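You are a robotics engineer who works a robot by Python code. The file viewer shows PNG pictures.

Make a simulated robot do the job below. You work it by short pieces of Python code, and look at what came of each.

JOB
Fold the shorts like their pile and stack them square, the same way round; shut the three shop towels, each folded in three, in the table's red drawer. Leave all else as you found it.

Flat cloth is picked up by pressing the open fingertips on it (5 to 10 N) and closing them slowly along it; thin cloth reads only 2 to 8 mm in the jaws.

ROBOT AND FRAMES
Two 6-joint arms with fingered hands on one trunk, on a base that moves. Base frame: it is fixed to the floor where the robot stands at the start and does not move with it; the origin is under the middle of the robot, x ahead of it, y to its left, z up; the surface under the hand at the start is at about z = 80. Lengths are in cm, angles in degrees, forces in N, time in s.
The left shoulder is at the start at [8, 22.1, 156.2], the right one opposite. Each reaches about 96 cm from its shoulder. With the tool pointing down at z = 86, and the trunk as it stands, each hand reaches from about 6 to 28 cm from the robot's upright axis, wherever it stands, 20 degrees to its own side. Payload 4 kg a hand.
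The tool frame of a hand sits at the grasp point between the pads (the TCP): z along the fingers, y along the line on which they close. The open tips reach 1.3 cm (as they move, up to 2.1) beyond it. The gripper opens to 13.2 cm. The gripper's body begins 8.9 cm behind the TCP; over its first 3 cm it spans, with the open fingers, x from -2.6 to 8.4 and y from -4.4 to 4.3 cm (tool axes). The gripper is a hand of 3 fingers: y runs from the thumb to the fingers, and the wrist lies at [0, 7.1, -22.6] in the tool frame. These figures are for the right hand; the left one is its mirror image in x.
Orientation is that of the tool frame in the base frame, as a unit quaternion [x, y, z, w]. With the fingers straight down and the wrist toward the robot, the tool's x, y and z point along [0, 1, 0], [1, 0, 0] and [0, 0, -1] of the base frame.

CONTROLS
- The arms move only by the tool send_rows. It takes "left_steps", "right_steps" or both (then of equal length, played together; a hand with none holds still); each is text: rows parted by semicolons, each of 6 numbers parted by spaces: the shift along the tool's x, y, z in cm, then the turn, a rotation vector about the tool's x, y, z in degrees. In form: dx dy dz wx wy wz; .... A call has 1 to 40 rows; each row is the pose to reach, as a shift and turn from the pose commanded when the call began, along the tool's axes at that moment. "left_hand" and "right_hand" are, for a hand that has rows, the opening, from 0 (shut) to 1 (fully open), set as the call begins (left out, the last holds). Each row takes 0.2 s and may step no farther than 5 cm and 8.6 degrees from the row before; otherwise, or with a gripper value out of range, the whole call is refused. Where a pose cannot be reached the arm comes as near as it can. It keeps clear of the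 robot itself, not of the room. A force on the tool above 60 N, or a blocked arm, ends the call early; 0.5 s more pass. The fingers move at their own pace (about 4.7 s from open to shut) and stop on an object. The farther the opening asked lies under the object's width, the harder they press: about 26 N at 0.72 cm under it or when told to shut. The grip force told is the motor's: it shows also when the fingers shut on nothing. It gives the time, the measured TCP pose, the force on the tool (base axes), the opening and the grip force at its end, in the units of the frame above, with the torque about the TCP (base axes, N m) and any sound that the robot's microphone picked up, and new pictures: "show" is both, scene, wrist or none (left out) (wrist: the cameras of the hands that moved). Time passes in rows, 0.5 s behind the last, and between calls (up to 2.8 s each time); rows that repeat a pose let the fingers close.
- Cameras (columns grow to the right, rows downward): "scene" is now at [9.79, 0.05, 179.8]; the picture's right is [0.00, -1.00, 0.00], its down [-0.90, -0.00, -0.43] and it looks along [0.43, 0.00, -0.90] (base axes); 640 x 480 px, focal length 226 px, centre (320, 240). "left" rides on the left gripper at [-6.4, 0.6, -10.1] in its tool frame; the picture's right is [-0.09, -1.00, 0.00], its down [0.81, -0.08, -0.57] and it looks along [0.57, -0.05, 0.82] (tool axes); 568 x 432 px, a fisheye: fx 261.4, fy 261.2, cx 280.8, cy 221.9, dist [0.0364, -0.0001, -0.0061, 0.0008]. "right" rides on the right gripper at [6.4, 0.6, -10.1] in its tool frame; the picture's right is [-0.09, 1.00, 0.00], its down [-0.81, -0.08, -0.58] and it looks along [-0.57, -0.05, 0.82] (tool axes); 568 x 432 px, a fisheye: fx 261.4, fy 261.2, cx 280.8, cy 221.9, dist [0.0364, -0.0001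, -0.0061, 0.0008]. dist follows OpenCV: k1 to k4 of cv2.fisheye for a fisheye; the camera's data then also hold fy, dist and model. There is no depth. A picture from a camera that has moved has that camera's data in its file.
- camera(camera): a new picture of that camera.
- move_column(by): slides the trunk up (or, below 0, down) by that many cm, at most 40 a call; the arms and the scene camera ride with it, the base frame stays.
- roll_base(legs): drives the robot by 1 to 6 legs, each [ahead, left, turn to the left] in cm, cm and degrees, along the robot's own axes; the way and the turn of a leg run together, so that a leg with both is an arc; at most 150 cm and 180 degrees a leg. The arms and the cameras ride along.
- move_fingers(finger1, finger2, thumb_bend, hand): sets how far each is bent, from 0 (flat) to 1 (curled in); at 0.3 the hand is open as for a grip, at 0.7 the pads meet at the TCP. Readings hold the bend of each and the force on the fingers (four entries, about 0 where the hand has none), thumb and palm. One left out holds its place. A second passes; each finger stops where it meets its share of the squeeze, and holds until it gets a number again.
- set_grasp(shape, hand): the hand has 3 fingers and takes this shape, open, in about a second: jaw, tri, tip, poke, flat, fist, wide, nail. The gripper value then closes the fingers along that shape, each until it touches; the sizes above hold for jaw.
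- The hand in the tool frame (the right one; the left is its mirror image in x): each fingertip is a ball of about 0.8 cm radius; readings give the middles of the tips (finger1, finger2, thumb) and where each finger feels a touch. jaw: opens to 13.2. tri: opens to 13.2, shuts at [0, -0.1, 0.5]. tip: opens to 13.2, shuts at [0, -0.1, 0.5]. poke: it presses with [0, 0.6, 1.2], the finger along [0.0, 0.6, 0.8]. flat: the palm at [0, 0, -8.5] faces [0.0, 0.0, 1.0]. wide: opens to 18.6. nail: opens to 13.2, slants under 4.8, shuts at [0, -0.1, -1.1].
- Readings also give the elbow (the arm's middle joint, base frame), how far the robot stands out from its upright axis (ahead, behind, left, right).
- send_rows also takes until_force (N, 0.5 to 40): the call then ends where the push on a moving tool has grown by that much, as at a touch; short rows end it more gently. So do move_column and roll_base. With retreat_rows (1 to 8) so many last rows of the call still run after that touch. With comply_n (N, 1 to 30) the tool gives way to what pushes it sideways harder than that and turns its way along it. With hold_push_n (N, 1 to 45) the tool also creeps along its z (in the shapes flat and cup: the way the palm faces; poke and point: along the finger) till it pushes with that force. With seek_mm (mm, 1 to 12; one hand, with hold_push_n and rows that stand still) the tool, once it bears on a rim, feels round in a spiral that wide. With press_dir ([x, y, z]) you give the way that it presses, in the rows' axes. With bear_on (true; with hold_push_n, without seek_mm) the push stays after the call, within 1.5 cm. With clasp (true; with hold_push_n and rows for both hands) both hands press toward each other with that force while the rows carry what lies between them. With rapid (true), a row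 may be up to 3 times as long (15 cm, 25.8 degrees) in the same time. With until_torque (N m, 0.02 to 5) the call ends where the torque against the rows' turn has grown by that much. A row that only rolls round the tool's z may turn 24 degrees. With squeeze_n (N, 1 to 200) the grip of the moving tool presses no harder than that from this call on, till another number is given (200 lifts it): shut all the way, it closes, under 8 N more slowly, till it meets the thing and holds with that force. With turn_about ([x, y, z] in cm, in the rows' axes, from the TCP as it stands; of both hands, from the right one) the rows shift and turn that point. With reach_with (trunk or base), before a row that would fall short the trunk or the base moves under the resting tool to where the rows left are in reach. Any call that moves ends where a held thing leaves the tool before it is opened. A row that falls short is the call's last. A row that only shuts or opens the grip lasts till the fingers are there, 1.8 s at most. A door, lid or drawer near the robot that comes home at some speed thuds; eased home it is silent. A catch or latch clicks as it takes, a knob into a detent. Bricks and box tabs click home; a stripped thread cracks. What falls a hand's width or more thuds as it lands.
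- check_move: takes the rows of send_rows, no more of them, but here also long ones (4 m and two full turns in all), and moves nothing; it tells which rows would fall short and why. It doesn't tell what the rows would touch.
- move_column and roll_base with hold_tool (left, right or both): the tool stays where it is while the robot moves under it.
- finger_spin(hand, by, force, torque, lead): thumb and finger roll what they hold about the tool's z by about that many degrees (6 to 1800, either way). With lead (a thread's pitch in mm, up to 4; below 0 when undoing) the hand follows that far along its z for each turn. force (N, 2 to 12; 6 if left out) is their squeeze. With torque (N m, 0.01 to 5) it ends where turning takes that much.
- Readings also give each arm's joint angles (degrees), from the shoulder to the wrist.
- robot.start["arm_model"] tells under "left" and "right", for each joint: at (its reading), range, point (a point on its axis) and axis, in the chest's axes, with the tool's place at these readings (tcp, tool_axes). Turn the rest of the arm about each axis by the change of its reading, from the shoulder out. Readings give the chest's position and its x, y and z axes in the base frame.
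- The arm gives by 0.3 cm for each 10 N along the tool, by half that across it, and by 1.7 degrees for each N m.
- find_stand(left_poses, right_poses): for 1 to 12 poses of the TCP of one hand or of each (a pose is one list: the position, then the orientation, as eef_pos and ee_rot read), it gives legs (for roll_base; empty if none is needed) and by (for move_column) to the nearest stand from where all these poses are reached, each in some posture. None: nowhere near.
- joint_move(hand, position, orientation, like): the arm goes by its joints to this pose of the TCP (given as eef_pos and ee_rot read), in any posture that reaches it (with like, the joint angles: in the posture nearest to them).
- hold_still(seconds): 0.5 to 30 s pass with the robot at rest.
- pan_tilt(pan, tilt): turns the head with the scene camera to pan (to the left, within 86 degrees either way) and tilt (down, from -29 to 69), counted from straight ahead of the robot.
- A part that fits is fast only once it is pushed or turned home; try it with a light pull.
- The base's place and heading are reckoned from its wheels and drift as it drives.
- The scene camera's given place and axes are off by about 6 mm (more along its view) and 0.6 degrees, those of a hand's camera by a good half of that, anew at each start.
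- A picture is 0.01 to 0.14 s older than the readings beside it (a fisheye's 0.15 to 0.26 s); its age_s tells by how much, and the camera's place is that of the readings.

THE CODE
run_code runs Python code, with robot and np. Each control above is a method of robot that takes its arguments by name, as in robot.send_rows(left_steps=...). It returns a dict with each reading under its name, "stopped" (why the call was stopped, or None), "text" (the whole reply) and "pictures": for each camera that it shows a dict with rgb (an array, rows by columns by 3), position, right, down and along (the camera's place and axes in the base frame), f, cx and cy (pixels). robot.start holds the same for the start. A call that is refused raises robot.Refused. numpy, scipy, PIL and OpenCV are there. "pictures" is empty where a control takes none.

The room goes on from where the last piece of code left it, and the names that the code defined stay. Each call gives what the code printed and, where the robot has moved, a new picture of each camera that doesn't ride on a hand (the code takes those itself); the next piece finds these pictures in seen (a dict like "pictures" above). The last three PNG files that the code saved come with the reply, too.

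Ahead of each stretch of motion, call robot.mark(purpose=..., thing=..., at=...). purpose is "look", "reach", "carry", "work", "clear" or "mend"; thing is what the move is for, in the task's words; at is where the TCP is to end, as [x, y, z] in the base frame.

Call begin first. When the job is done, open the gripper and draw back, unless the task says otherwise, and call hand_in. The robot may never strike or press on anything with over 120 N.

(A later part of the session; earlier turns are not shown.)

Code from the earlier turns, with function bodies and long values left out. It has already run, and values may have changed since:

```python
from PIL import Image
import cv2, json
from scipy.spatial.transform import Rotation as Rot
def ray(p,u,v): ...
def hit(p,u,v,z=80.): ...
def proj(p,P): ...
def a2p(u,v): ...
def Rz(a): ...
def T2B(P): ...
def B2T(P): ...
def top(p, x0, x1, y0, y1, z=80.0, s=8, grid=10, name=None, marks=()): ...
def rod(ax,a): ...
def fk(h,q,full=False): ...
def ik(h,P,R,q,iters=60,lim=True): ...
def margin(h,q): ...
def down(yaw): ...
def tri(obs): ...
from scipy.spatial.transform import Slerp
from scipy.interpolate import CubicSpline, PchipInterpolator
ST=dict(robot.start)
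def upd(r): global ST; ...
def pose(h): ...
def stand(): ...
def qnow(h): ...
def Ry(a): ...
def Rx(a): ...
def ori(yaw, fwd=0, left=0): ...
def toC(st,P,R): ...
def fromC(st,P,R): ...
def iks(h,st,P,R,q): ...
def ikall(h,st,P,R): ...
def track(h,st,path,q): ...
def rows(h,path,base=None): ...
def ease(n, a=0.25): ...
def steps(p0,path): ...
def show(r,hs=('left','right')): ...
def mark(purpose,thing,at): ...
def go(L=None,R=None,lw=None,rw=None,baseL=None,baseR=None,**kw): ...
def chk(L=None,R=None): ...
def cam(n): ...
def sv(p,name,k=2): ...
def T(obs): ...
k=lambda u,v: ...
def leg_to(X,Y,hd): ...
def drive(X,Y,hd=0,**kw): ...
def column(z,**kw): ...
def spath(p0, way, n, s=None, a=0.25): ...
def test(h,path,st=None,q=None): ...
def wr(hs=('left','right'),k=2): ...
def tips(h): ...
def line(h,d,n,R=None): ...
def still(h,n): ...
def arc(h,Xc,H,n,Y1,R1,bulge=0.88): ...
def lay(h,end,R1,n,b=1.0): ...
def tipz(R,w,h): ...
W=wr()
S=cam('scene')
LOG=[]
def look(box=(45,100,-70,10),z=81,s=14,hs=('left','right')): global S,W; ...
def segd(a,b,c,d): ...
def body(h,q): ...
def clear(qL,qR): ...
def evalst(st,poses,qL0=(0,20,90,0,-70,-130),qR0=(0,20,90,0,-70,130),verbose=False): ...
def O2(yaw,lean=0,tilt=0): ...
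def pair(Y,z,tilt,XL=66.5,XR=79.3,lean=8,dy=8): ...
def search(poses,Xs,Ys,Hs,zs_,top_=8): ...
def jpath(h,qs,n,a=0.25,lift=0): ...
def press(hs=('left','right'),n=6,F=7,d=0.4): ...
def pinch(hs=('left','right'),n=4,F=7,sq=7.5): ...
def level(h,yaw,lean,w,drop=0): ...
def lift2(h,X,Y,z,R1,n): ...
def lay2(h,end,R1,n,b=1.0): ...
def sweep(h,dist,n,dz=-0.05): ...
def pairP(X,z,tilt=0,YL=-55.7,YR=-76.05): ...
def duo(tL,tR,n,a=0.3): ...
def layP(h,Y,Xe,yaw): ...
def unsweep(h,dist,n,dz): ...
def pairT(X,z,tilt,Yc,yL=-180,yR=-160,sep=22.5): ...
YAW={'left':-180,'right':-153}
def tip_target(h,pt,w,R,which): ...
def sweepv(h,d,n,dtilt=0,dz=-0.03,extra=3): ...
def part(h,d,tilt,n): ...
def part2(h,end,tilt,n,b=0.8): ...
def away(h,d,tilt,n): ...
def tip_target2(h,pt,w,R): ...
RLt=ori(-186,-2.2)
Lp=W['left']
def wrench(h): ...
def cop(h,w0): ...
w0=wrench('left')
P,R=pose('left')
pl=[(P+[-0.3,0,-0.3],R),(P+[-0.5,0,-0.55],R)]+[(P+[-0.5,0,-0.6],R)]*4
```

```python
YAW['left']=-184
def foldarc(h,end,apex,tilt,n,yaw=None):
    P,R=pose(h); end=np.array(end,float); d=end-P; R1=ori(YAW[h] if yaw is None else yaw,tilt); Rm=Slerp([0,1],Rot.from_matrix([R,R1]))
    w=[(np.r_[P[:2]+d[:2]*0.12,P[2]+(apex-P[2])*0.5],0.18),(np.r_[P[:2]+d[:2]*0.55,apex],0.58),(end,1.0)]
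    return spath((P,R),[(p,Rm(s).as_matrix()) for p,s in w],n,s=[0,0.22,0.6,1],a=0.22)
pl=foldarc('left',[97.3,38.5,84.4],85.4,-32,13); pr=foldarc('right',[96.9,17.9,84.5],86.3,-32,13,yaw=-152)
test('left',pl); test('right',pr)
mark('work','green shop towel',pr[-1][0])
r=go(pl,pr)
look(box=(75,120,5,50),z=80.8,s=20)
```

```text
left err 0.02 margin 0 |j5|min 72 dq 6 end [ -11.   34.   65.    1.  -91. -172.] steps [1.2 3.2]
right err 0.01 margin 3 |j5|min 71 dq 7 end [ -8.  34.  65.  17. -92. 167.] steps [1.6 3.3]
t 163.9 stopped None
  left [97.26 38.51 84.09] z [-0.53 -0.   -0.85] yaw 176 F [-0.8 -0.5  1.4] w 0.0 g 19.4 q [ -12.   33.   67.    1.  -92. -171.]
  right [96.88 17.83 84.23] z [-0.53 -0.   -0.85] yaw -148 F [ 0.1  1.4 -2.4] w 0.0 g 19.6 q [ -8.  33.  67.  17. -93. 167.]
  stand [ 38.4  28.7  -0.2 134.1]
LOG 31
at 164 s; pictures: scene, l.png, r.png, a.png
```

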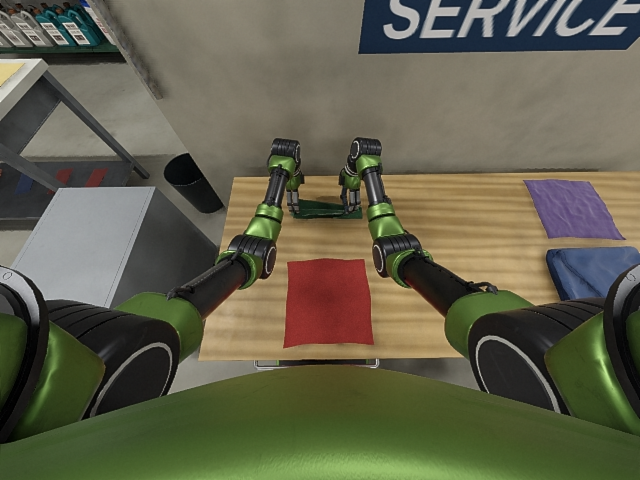

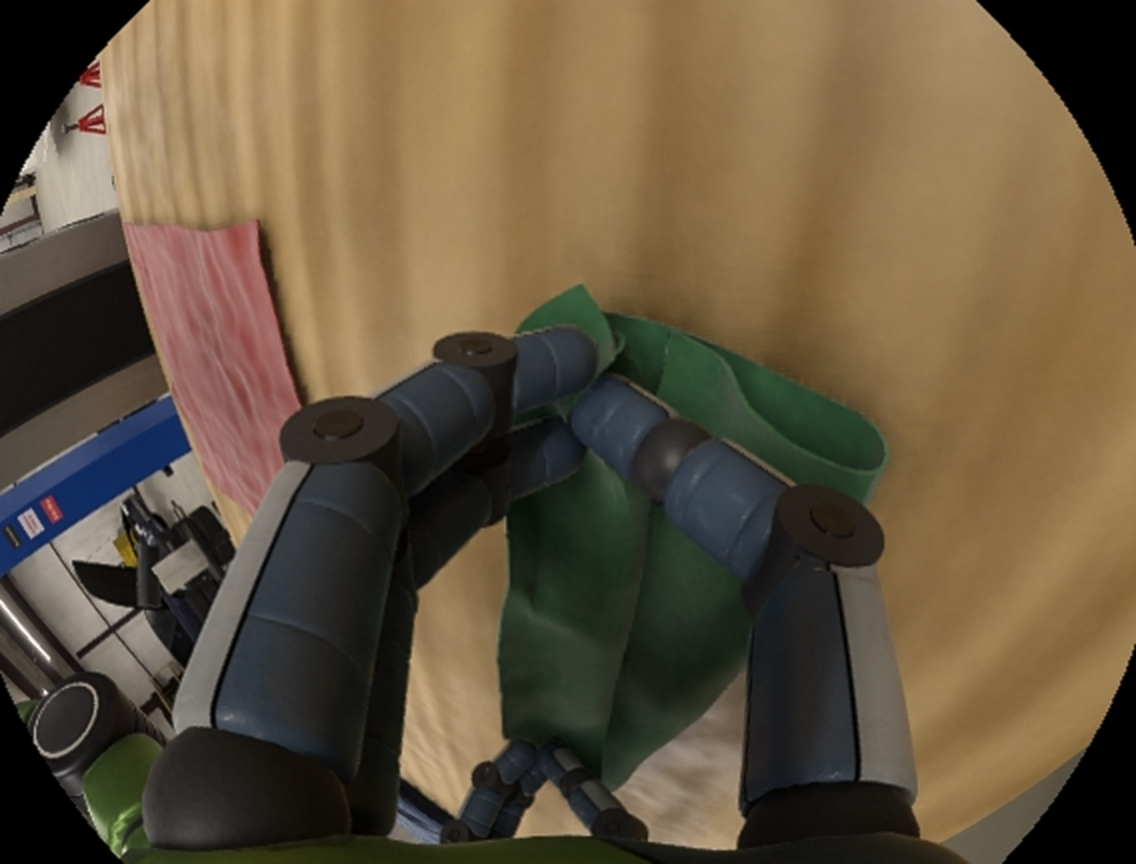

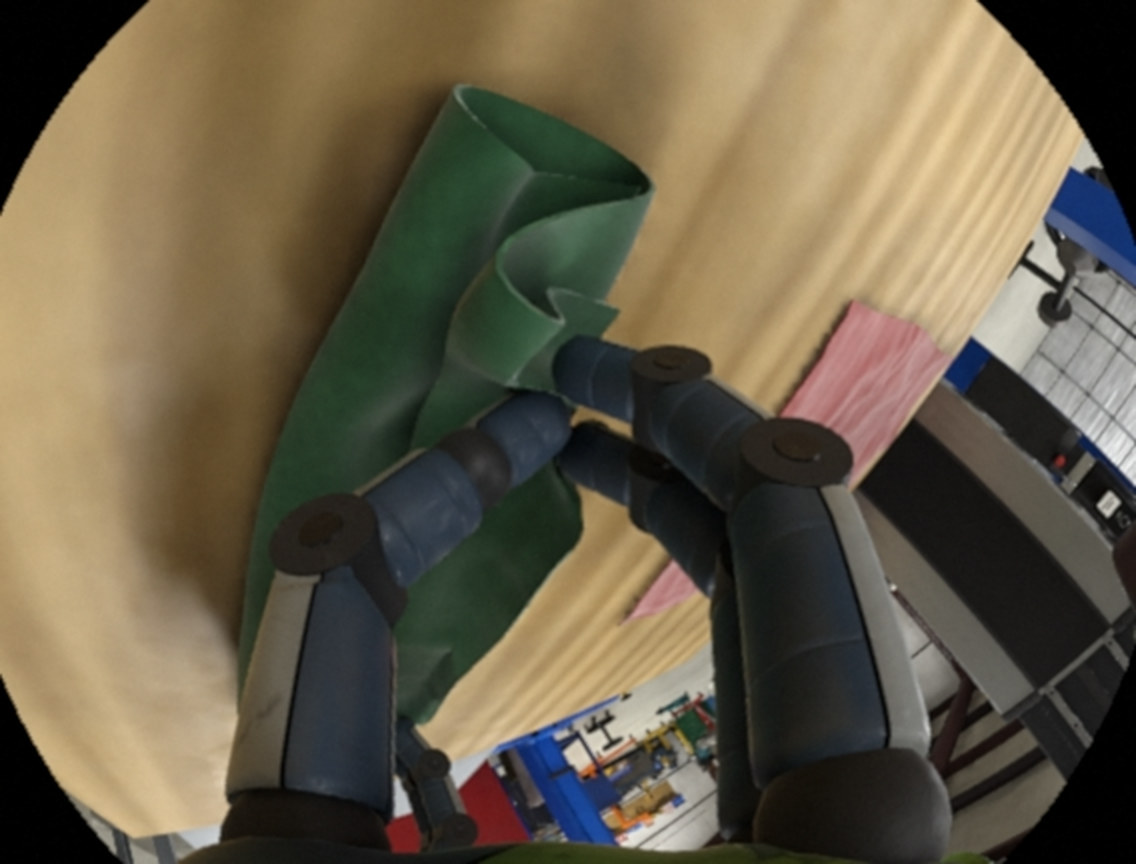

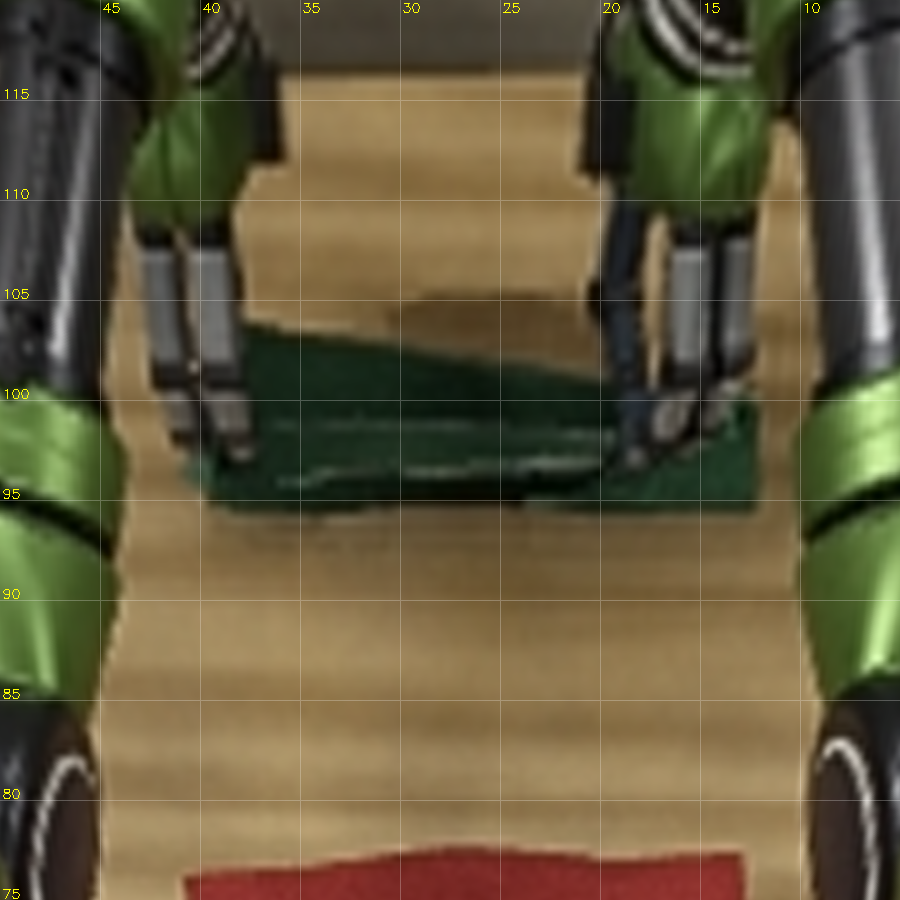

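```python
Lp,Rp=W['left'],W['right']
for u,v in ((456,90),(520,100),(600,140),(653,188),(533,172),(498,262),(562,322),(549,290),(619,311)): print((u,v),[B2T(hit(Rp,*k(u,v),z)).round(1) for z in (80.4,81.3,82.5,84)])
for u,v in ((887,455),(830,400),(700,340),(615,313),(670,333),(584,285)): print((u,v),[B2T(hit(Lp,*k(u,v),z)).round(1) for z in (80.4,81.3,82.5,84)])
Image.fromarray(Rp['rgb']).crop((180,30,360,230)).resize((1080,1200),Image.BICUBIC).save('r.png')
Image.fromarray(S['rgb']).crop((270,185,380,235)).resize((1320,600),Image.BICUBIC).save('a.png')
print(B2T(Rp['position']),B2T(Lp['position']))
```

```text
(456, 90) [array([100.1,  12.1,  80.4]), array([100.5,  12.1,  81.3]), array([100.9,  12.1,  82.5]), array([101.5,  12. ,  84. ])]
(520, 100) [array([98.7, 11.8, 80.4]), array([99.1, 11.8, 81.3]), array([99.7, 11.9, 82.5]), array([100.5,  11.9,  84. ])]
(600, 140) [array([96.2, 12. , 80.4]), array([96.9, 12. , 81.3]), array([97.8, 12. , 82.5]), array([98.9, 12. , 84. ])]
(653, 188) [array([93.9, 12.6, 80.4]), array([94.7, 12.6, 81.3]), array([95.9, 12.5, 82.5]), array([97.3, 12.4, 84. ])]
(533, 172) [array([97.6, 13.3, 80.4]), array([98.2, 13.2, 81.3]), array([98.9, 13.1, 82.5]), array([99.8, 12.9, 84. ])]
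(498, 262) [array([97.6, 15.8, 80.4]), array([98.2, 15.4, 81.3]), array([98.9, 15. , 82.5]), array([99.8, 14.5, 84. ])]
(562, 322) [array([94.8, 17.2, 80.4]), array([95.6, 16.8, 81.3]), array([96.6, 16.2, 82.5]), array([97.9, 15.5, 84. ])]
(549, 290) [array([95.8, 16.3, 80.4]), array([96.5, 15.9, 81.3]), array([97.4, 15.4, 82.5]), array([98.6, 14.9, 84. ])]
(619, 311) [array([92.9, 16.5, 80.4]), array([93.8, 16.2, 81.3]), array([95.1, 15.7, 82.5]), array([96.6, 15. , 84. ])]
(887, 455) [array([104.5,  38.3,  80.4]), array([104.4,  38.8,  81.3]), array([104.2,  39.5,  82.5]), array([103.9,  40.3,  84. ])]
(830, 400) [array([102.7,  39.2,  80.4]), array([102.7,  39.7,  81.3]), array([102.6,  40.2,  82.5]), array([102.6,  40.9,  84. ])]
(700, 340) [array([99.1, 39.8, 80.4]), array([99.3, 40.2, 81.3]), array([99.6, 40.7, 82.5]), array([100.1,  41.3,  84. ])]
(615, 313) [array([96.6, 39.9, 80.4]), array([97. , 40.3, 81.3]), array([97.6, 40.8, 82.5]), array([98.3, 41.4, 84. ])]
(670, 333) [array([98.2, 39.7, 80.4]), array([98.5, 40.1, 81.3]), array([98.9, 40.6, 82.5]), array([99.5, 41.3, 84. ])]
(584, 285) [array([95.6, 40.5, 80.4]), array([96.1, 40.8, 81.3]), array([96.7, 41.3, 82.5]), array([97.6, 41.8, 84. ])]
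[104.34500133  11.92145532  91.44      ] [102.44569302  44.98620434  92.74      ]
at 164 s; pictures: r.png, a.png
```

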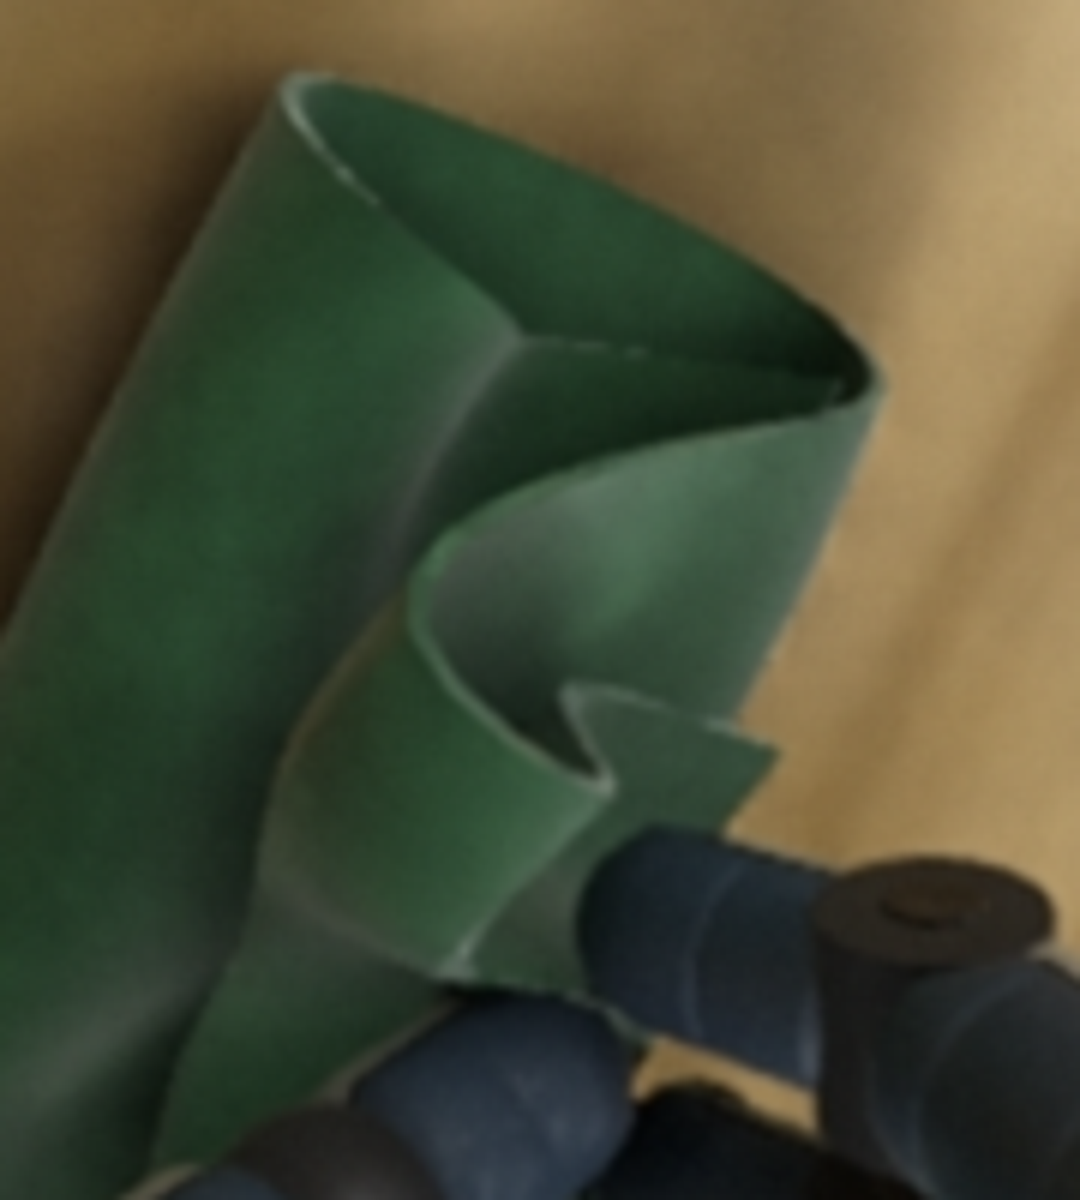

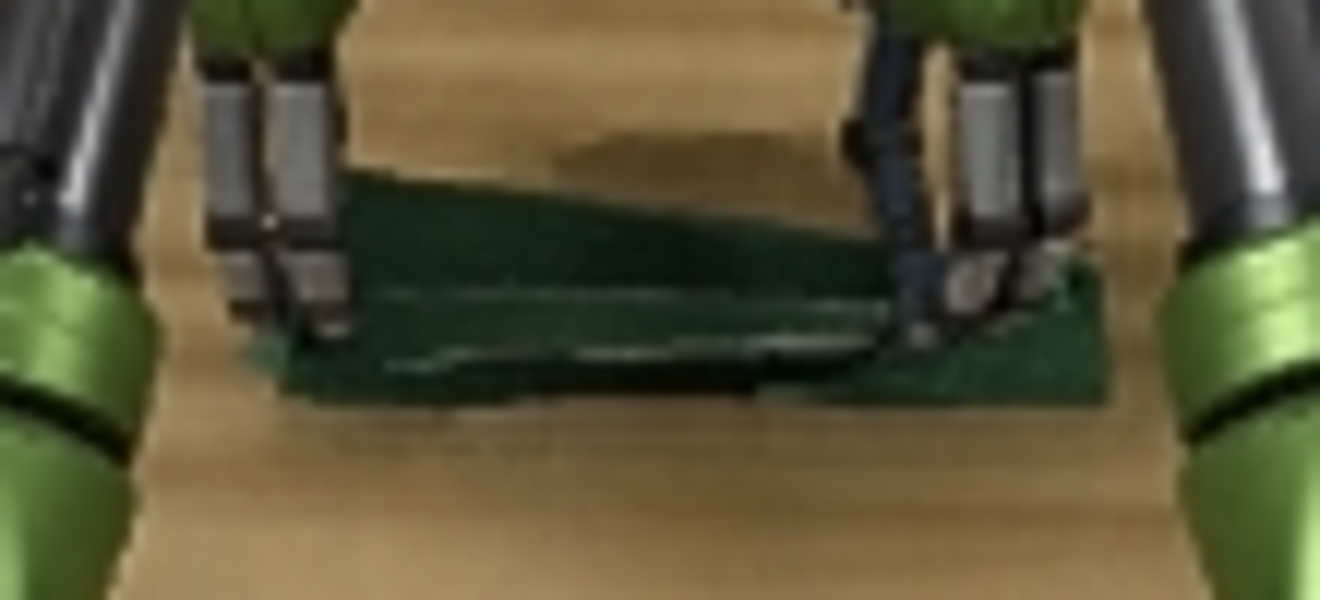

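```python
print(pose('left'), pose('right'), stand())
look(box=(80,120,5,50), z=81.0, s=20)
```

```text
(array([97.25871793, 38.51470611, 84.09      ]), array([[-5.50611023e-02, -8.44527972e-01, -5.32673239e-01],
       [-9.97855973e-01,  6.54452394e-02, -6.14420681e-04],
       [ 3.53798231e-02,  5.31497343e-01, -8.46320768e-01]])) (array([96.88186426, 17.82916088, 84.23      ]), array([[ 0.39899626, -0.74743695, -0.53116852],
       [-0.88265013, -0.4700278 , -0.00161522],
       [-0.2484567 ,  0.46948043, -0.84726465]])) [ 38.40683753  28.67578475  -0.16283236 134.07      ]
LOG 32
at 164 s; pictures: l.png, r.png, a.png
```

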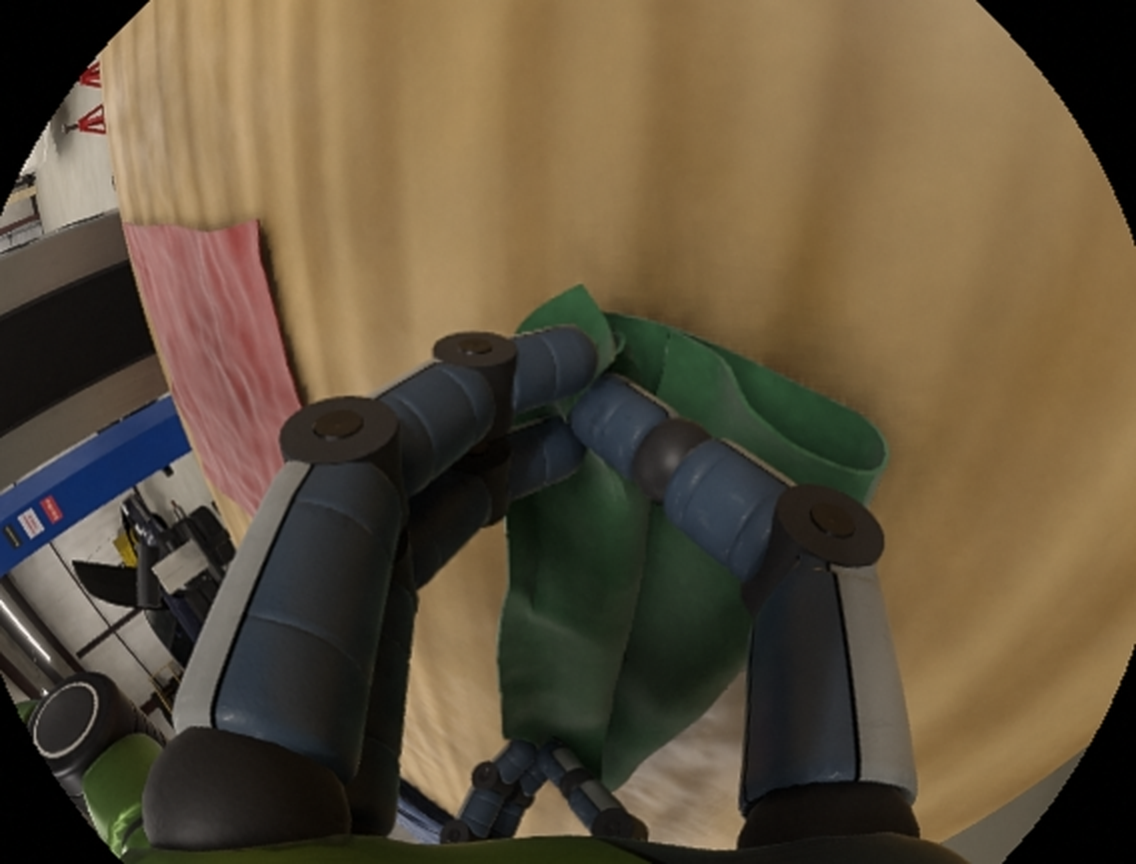

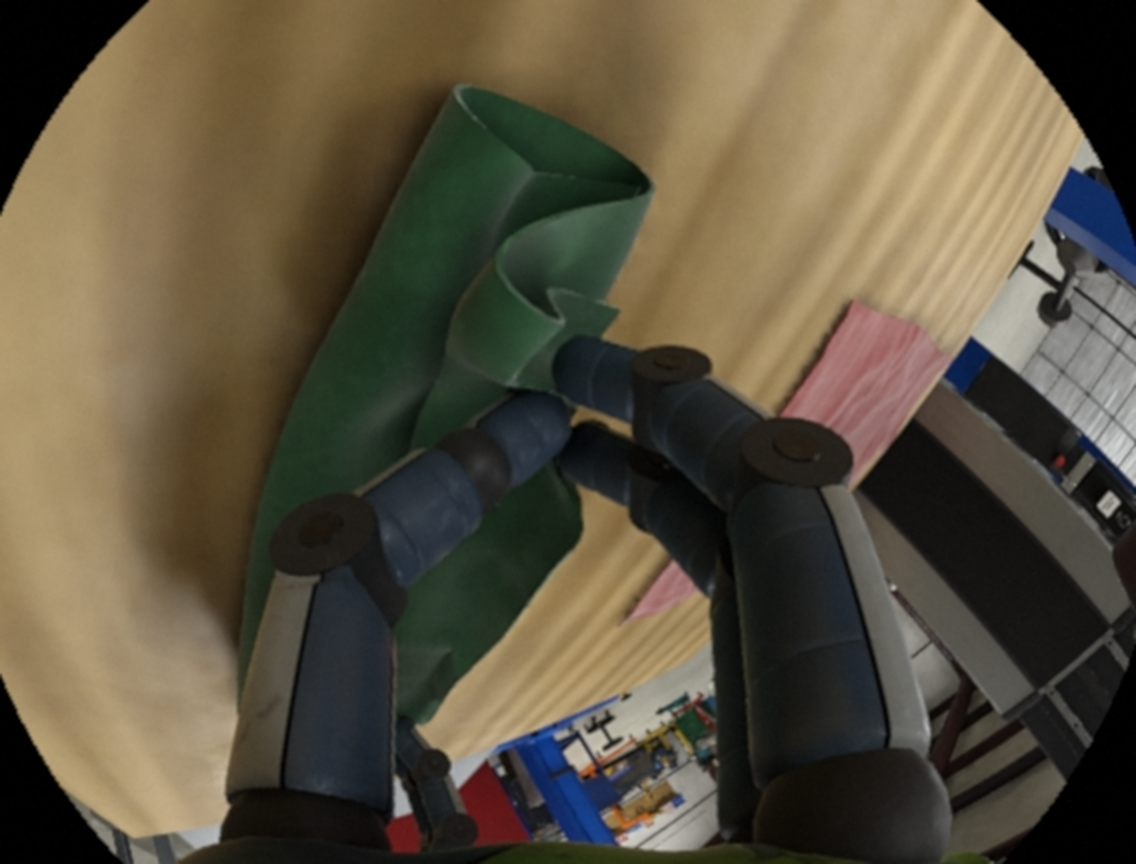

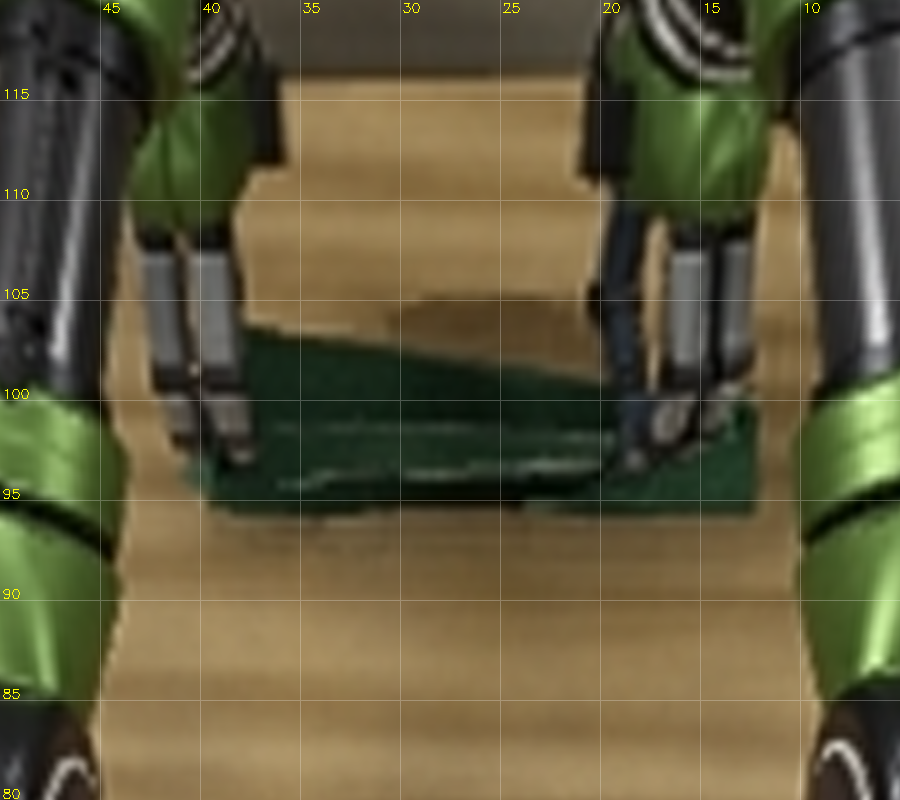

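```python
ims=[]
for i in range(26,33):
    S_,W_=LOG[i]
    im=top(S_,75,120,5,50,z=80.5,s=8,grid=5,name='tmp.png'); ims.append(np.array(Image.open('tmp.png')))
ims.append(np.zeros_like(ims[0]))
Image.fromarray(np.vstack([np.hstack(ims[:4]),np.hstack(ims[4:])])).save('a.png')
import os; os.remove('tmp.png')
```

```text
at 164 s; pictures: a.png
```

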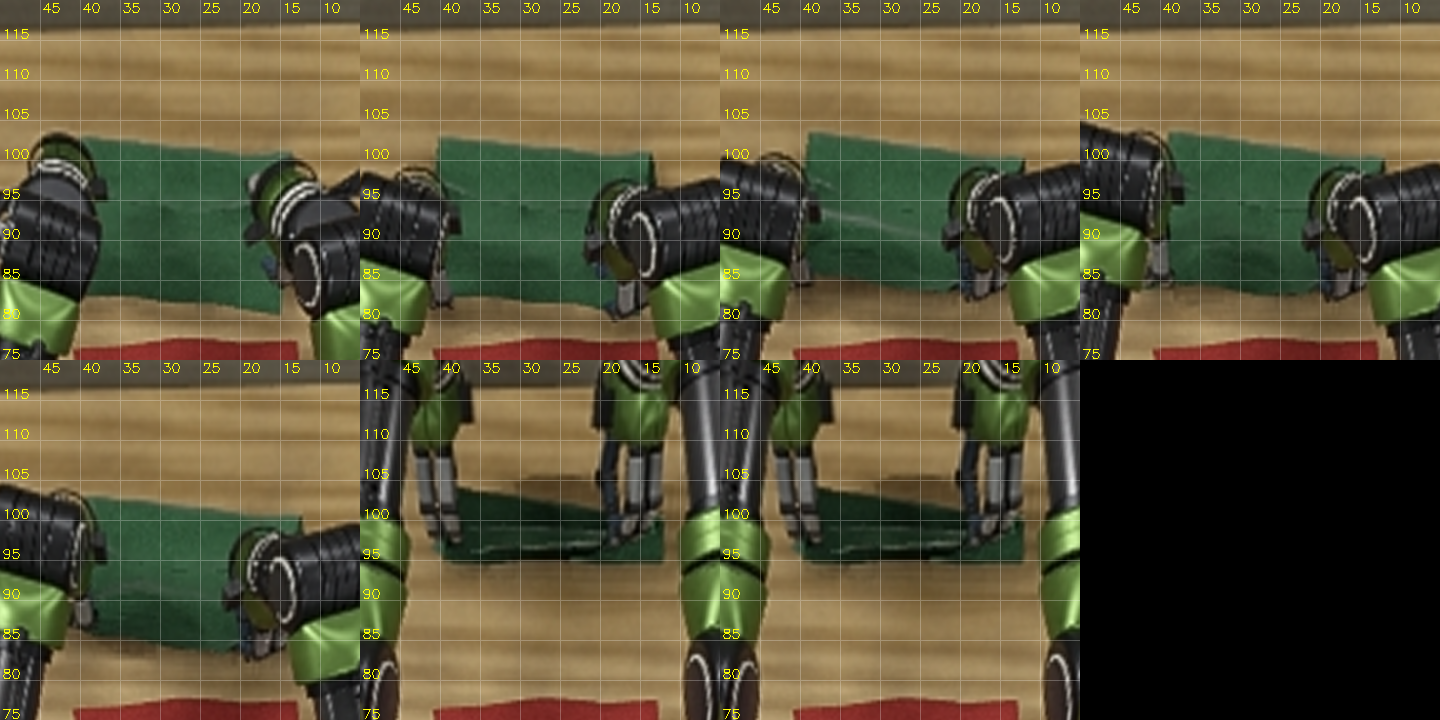

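```python
def crop(p,u0,v0,u1,v1,name,kk=5,gam=0.7):
    im=p['rgb'][v0//2:v1//2,u0//2:u1//2].astype(float)/255
    im=(im**gam*255).astype(np.uint8)
    Image.fromarray(im).resize((im.shape[1]*kk,im.shape[0]*kk),Image.LANCZOS).save(name)
crop(W['left'],440,240,920,860,'l.png',4)
crop(W['right'],220,60,700,760,'r.png',4)
for n,uv in dict(farfold=(885,455),base1=(610,312),nearL=(518,330),flapedge=(670,330)).items(): print(n,[B2T(hit(W['left'],*k(*uv),z)).round(1) for z in (80.3,81.3,83)])
for n,uv in dict(farfold=(457,90),nearfold=(652,188),belly=(500,260),corner=(617,310),crest=(562,320)).items(): print(n,[B2T(hit(W['right'],*k(*uv),z)).round(1) for z in (80.3,81.3,83,84.5)])
print(tips('left'),tips('right'))
```

```text
farfold [array([104.5,  38.2,  80.3]), array([104.3,  38.8,  81.3]), array([104.1,  39.7,  83. ])]
base1 [array([96.4, 39.9, 80.3]), array([96.9, 40.3, 81.3]), array([97.7, 41. , 83. ])]
nearL [array([93.2, 38.5, 80.3]), array([93.9, 39.1, 81.3]), array([95.2, 39.9, 83. ])]
flapedge [array([98.2, 39.8, 80.3]), array([98.5, 40.2, 81.3]), array([99.1, 40.9, 83. ])]
farfold [array([100.1,  12.1,  80.3]), array([100.5,  12.1,  81.3]), array([101.1,  12. ,  83. ]), array([101.7,  12. ,  84.5])]
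nearfold [array([93.8, 12.6, 80.3]), array([94.8, 12.6, 81.3]), array([96.4, 12.5, 83. ]), array([97.8, 12.4, 84.5])]
belly [array([97.5, 15.7, 80.3]), array([98.1, 15.4, 81.3]), array([99.2, 14.8, 83. ]), array([100.1,  14.3,  84.5])]
corner [array([92.9, 16.6, 80.3]), array([93.9, 16.1, 81.3]), array([95.7, 15.4, 83. ]), array([97.2, 14.8, 84.5])]
crest [array([94.8, 17.2, 80.3]), array([95.6, 16.7, 81.3]), array([97.1, 15.9, 83. ]), array([98.4, 15.2, 84.5])]
[[96.92 39.75 83.66]
 [96.84 37.37 83.86]
 [97.97 38.42 83.31]] [[96.53 16.41 83.79]
 [95.65 18.49 84.34]
 [97.15 18.05 83.59]]
at 164 s; pictures: l.png, r.png
```

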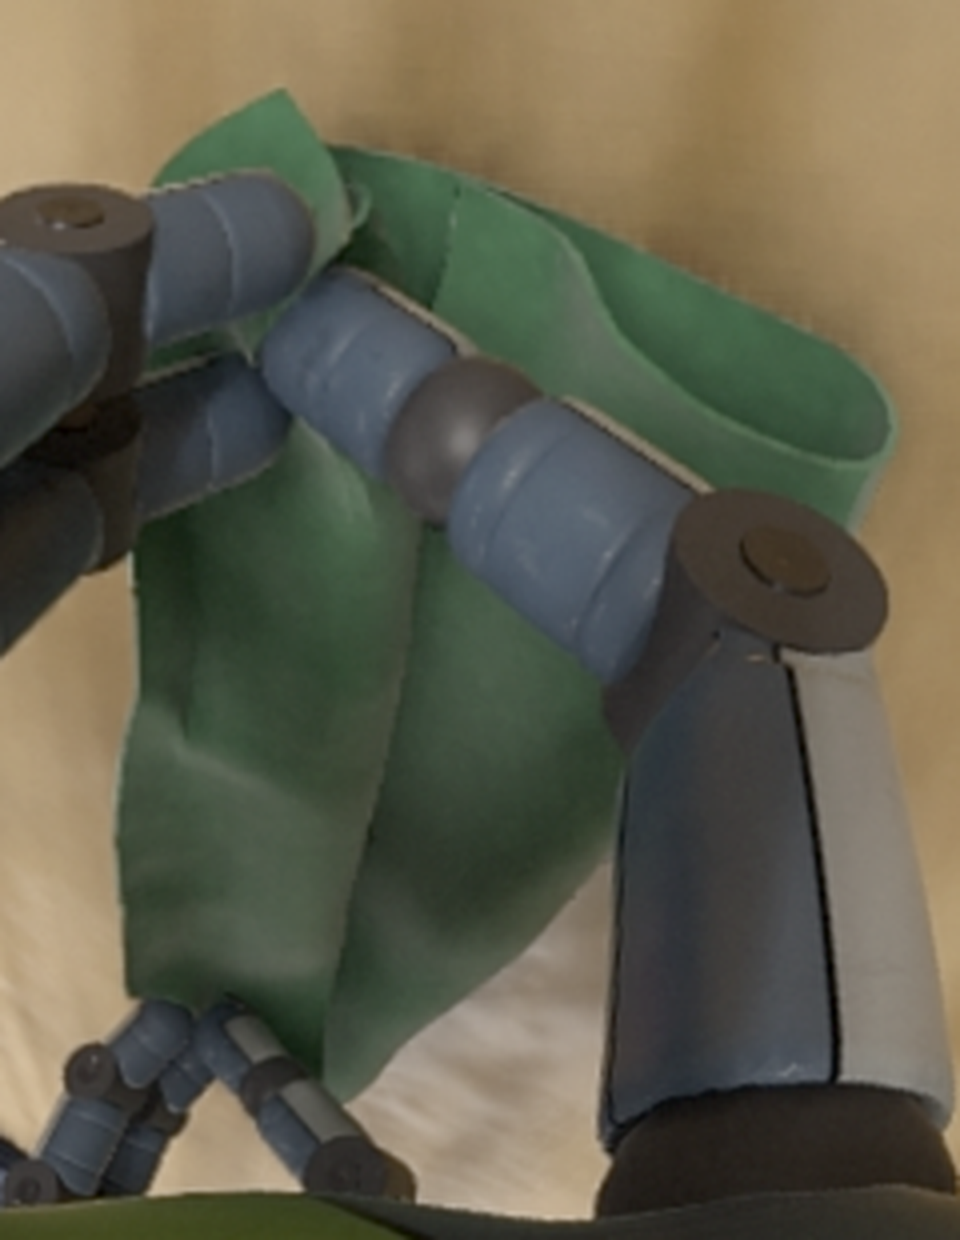

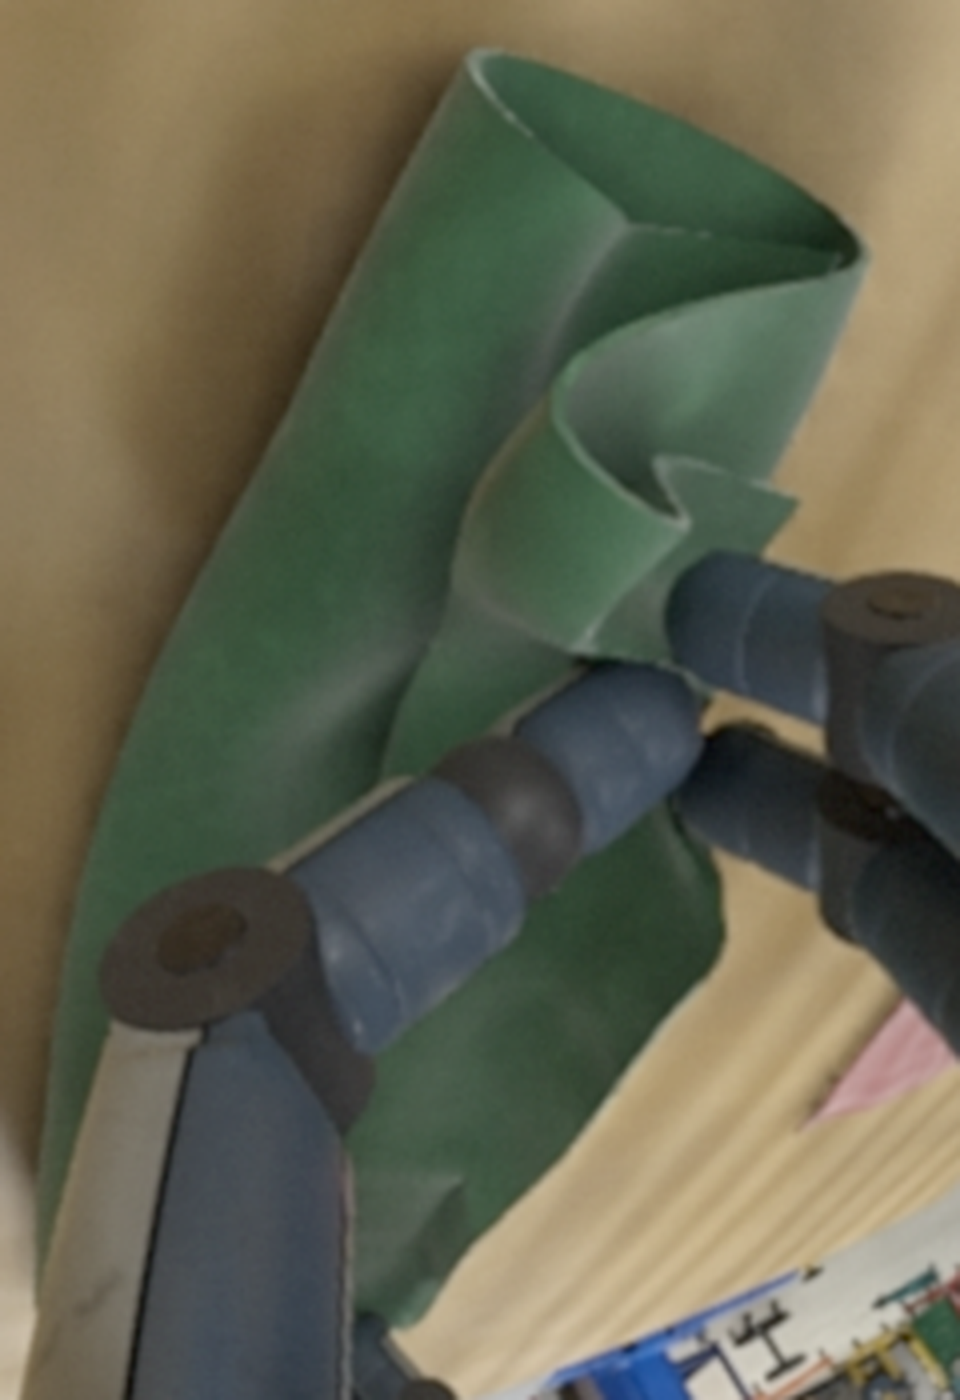

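```python
from scipy.optimize import minimize
def flapsim(s_grip,path,X0=100.,Lb=1.6,ds=0.4,th0=None,kc=3.0,terrain=None):
    # strip clamped flat at X0, running toward -X; grip at material s_grip; path: (X,z above table,exit angle deg: direction in which the cloth leaves the pinch, 0=+X, 90=down, 180=-X)
    n=int(round((X0-s_grip)/ds)); d=(X0-s_grip)/n; B=Lb**3
    th=np.zeros(n) if th0 is None else th0.copy()  # angle: 0 = -X, 90 = up, 180=+X
    out=[]
    for (hx,hz,ex) in path:
        te=np.radians(ex)
        def E(t):
            x=X0-np.cumsum(np.cos(t))*d; z=np.cumsum(np.sin(t))*d
            dt=np.diff(np.r_[0,t]); e=0.5*B/d*np.sum(dt**2); g=B/d*(dt-np.r_[dt[1:],0])
            e+=0.5*kc*(t[-1]-te)**2; g[-1]+=kc*(t[-1]-te)
            pen=np.minimum(z,0); e+=d*z.sum()+0.5*60*np.sum(pen**2)
            fz=d+60*pen; fx=np.zeros(n)
            e+=0.5*100*((x[-1]-hx)**2+(z[-1]-hz)**2); fx[-1]+=100*(x[-1]-hx); fz=fz.copy(); fz[-1]+=100*(z[-1]-hz)
            Fx=np.cumsum(fx[::-1])[::-1]; Fz=np.cumsum(fz[::-1])[::-1]
            g=g+d*(Fx*np.sin(t)+Fz*np.cos(t)); return e,g
        th=minimize(E,th,jac=True,method='L-BFGS-B',options=dict(maxiter=600)).x
        x=X0-np.cumsum(np.cos(th))*d; z=np.cumsum(np.sin(th))*d
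        out.append((np.r_[X0,x],np.r_[0,z],100*(hx-x[-1]),100*(hz-z[-1])))
    return out,th
def drawsim(outs,name,x0=80,x1=106,s=28):
    ims=[]
    for out in outs:
        im=np.full((int(12*s),int((x1-x0)*s),3),255,np.uint8)
        for x in range(x0,x1,2): cv2.line(im,(int((x-x0)*s),0),(int((x-x0)*s),im.shape[0]),(220,220,220),1); cv2.putText(im,str(x),(int((x-x0)*s),12),0,0.4,(0,0,0),1)
        for i,(x,z,fx,fz) in enumerate(out):
            c=(int(255*i/max(1,len(out)-1)),60,int(255-255*i/max(1,len(out)-1)))
            cv2.polylines(im,[np.c_[(x-x0)*s,(11.5-z)*s].astype(np.int32)],False,c,2 if i==len(out)-1 else 1,cv2.LINE_AA)
        ims.append(im)
    if len(ims)%2: ims.append(np.full_like(ims[0],255))
    Image.fromarray(np.vstack([np.hstack(ims[i:i+2]) for i in range(0,len(ims),2)])).save(name)
def pth(way,n=16):
    way=np.array(way,float); s=np.r_[0,np.cumsum(np.linalg.norm(np.diff(way[:,:2],axis=0),axis=1))]; return PchipInterpolator(s/s[-1],way)(np.linspace(0,1,n))
outs=[];TH={}
for beta in (60,30):
    p=pth([(83.8,0.8,90-beta),(85.3,2.6,96-beta),(91,4.4,108-beta),(97,3.3,122-beta)])
    o,TH[beta]=flapsim(83.8,p); outs.append(o)
    p=pth([(97,3.3,122-beta),(94.5,7.5,125-beta),(92.5,8.8,128-beta),(95,7.2,135-beta),(97.3,4.4,140-beta)],22)
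    o,t=flapsim(83.8,p,th0=TH[beta]); outs.append(o); print([ (round(a[2]),round(a[3])) for a in o])
drawsim(outs,'a.png')
print(qnow('left').round(0),qnow('right').round(0))
```

```text
[(0, 3), (1, 3), (1, 3), (1, 4), (1, 4), (1, 5), (2, 5), (2, 6), (1, 6), (1, 7), (1, 8), (1, 8), (1, 8), (1, 7), (1, 6), (2, 6), (2, 5), (1, 5), (1, 4), (1, 4), (1, 4), (1, 4)]
[(0, 3), (1, 3), (1, 4), (1, 4), (1, 4), (2, 5), (2, 5), (2, 6), (1, 6), (1, 7), (1, 8), (1, 8), (1, 8), (1, 7), (1, 6), (2, 6), (2, 5), (2, 5), (1, 5), (1, 4), (1, 4), (1, 4)]
[ -12.   33.   67.    1.  -92. -171.] [ -8.  33.  67.  17. -93. 167.]
at 164 s; pictures: a.png
```

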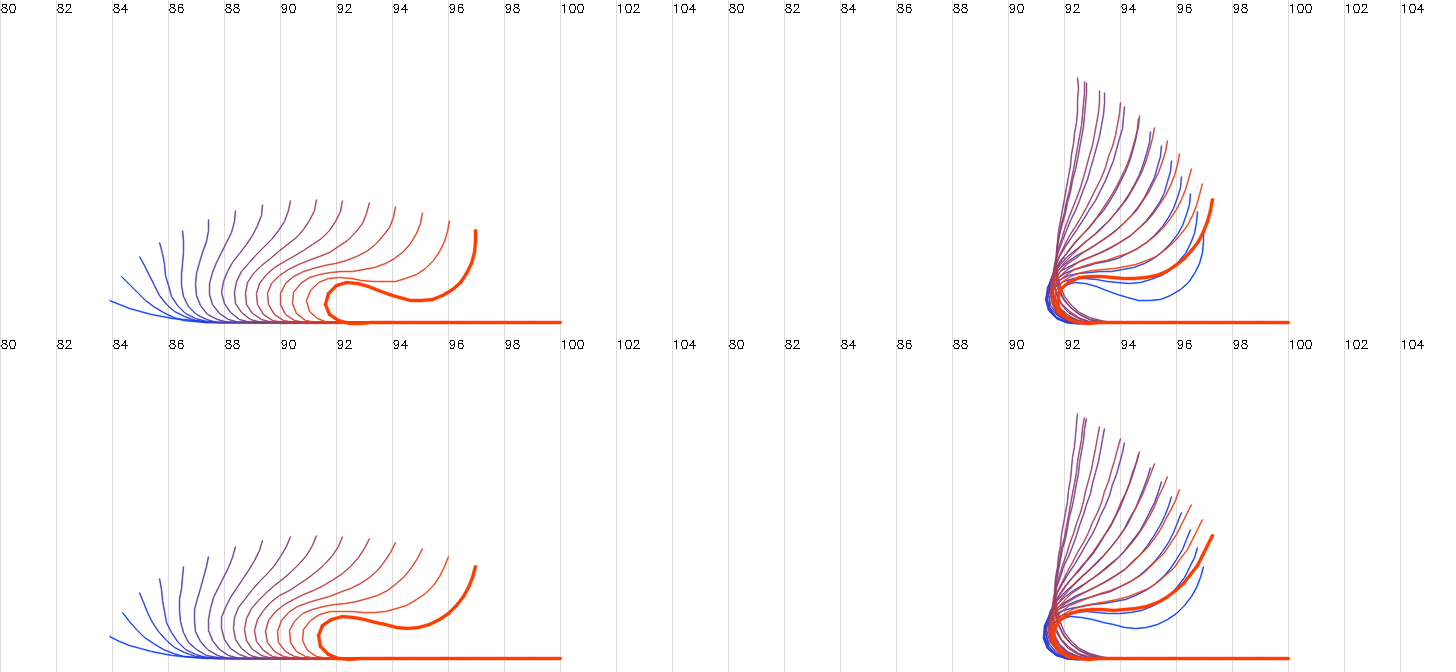

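```python
outs=[];TH={}
for beta,kc in ((100,30),(115,30)):
    p=pth([(83.8,0.8,0),(85.3,2.6,96-beta),(91,4.4,108-beta),(97,3.3,122-beta)])
    o,TH[beta]=flapsim(83.8,p,kc=kc,Lb=1.9); outs.append(o)
    p=pth([(97,3.3,122-beta),(94.,7.0,130-beta),(91.5,8.3,138-beta),(94.5,7.2,145-beta),(96.8,5.2,145-beta)],22)
    o,t=flapsim(83.8,p,th0=TH[beta],kc=kc,Lb=1.9); outs.append(o); print([ (round(a[2]),round(a[3])) for a in o])
drawsim(outs,'a.png')
for tl in (-32,-45,-55,-65):
    test('left',spath(pose('left'),[(np.array([95,38.5,88.]),ori(-183,tl)),(np.array([100,38.5,85.5]),ori(-183,tl))],12))
    test('right',spath(pose('right'),[(np.array([93,17.8,88.]),ori(-152,tl)),(np.array([97,17.8,85.5]),ori(-152,tl))],12))
```

```text
[(0, 3), (0, 2), (1, 3), (1, 3), (1, 3), (2, 3), (2, 4), (2, 4), (2, 5), (2, 6), (2, 6), (1, 7), (1, 7), (1, 7), (2, 6), (2, 5), (2, 5), (2, 4), (2, 4), (2, 4), (1, 3), (1, 3)]
[(0, 3), (0, 3), (1, 3), (1, 3), (1, 3), (2, 4), (2, 4), (2, 4), (2, 5), (2, 6), (2, 6), (1, 7), (1, 7), (2, 7), (2, 6), (2, 5), (2, 5), (2, 5), (2, 4), (2, 4), (1, 3), (1, 3)]
Traceback (most recent call last):
  File "code76", line 9, in <module>
    test('left',spath(pose('left'),[(np.array([95,38.5,88.]),ori(-183,tl)),(np.array([100,38.5,85.5]),ori(-183,tl))],12))
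                      ~~~~^^^^^^^^
  File "code6", line 11, in pose
    return B2T(ST[h+'_eef_pos']), Rz(-TH)@Rot.from_quat(ST[h+'_ee_rot']).as_matrix()
           ~~~^^^^^^^^^^^^^^^^^^
  File "code3", line 5, in B2T
    def B2T(P): return np.asarray(P,float)@Rz(TH)
                                           ~~^^^^
  File "code3", line 3, in Rz
    def Rz(a): return np.array([[np.cos(a),-np.sin(a),0],[np.sin(a),np.cos(a),0],[0,0,1]])
                                 ~~~~~~^^^
TypeError: loop of ufunc does not support argument 0 of type dict which has no callable cos method
at 164 s; pictures: a.png
```

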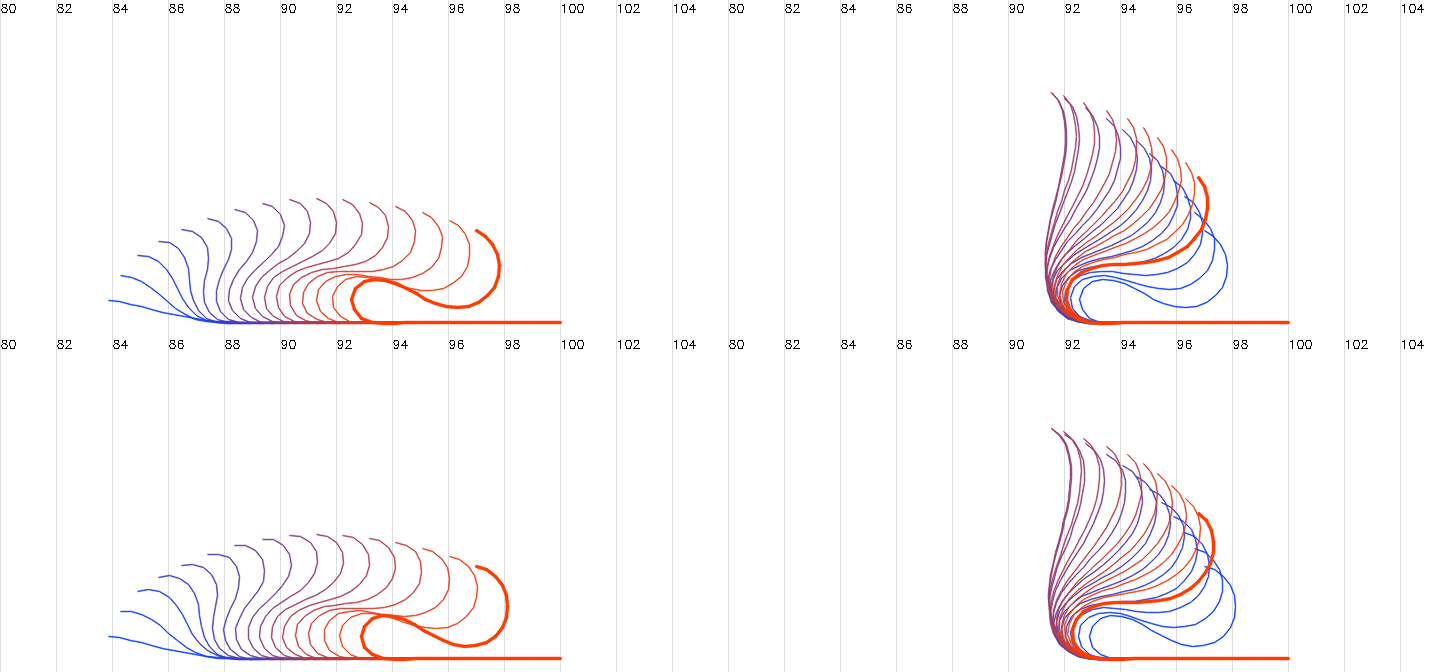

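```python
THZ=TH
pb=np.array(ST['left_eef_pos'])
TH=np.arctan2(pb[1],pb[0])-np.arctan2(38.51470611,97.25871793); print(np.degrees(TH))
TH=np.radians(round(np.degrees(TH),2)); print(pose('left')[0],pose('right')[0],stand())
for tl in (-45,-55,-65,-75):
    print(tl)
    test('left',spath(pose('left'),[(np.array([95,38.5,87.]),ori(-182,tl)),(np.array([100,38.5,85.5]),ori(-182,tl)),(np.array([106,38.5,86.5]),ori(-182,tl))],18))
    test('right',spath(pose('right'),[(np.array([93,17.8,88.]),ori(-152,tl)),(np.array([97,17.8,86]),ori(-152,tl)),(np.array([104,17.8,87]),ori(-152,tl))],18))
```

```text
-20.300000002279333
[97.25871793 38.51470611 84.09      ] [96.88186426 17.82916088 84.23      ] [ 38.40683753  28.67578475  -0.16283236 134.07      ]
-45
left err 3.95 margin 0 |j5|min 77 dq 22 end [  -9.   65.    9.    2.  -77. -172.] steps [1.7 2.5]
right err 2.52 margin 1 |j5|min 76 dq 25 end [ -7.  67.   4.  18. -77. 161.] steps [1.9 2.2]
-55
left err 7.35 margin 0 |j5|min 81 dq 23 end [  -9.   68.    2.    3.  -82. -172.] steps [2.  3.7]
right err 5.91 margin 1 |j5|min 93 dq 20 end [ -6.  58.  22.  18. -94. 166.] steps [2.2 3.5]
-65
left err 9.87 margin 0 |j5|min 91 dq 25 end [  -9.   57.   25.    5.  -99. -171.] steps [2.2 4.7]
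right err 9.45 margin 1 |j5|min 93 dq 23 end [ -6.  64.   7.  18. -94. 165.] steps [2.2 4.5]
-75
left err 12.31 margin 0 |j5|min 91 dq 27 end [  -8.   56.   26.    6. -104. -171.] steps [2.5 5.7]
right err 12.14 margin 1 |j5|min 93 dq 17 end [  -6.   55.   24.   19. -108.  170.] steps [2.6 5.5]
at 164 s; pictures: none, as the robot has not moved
```

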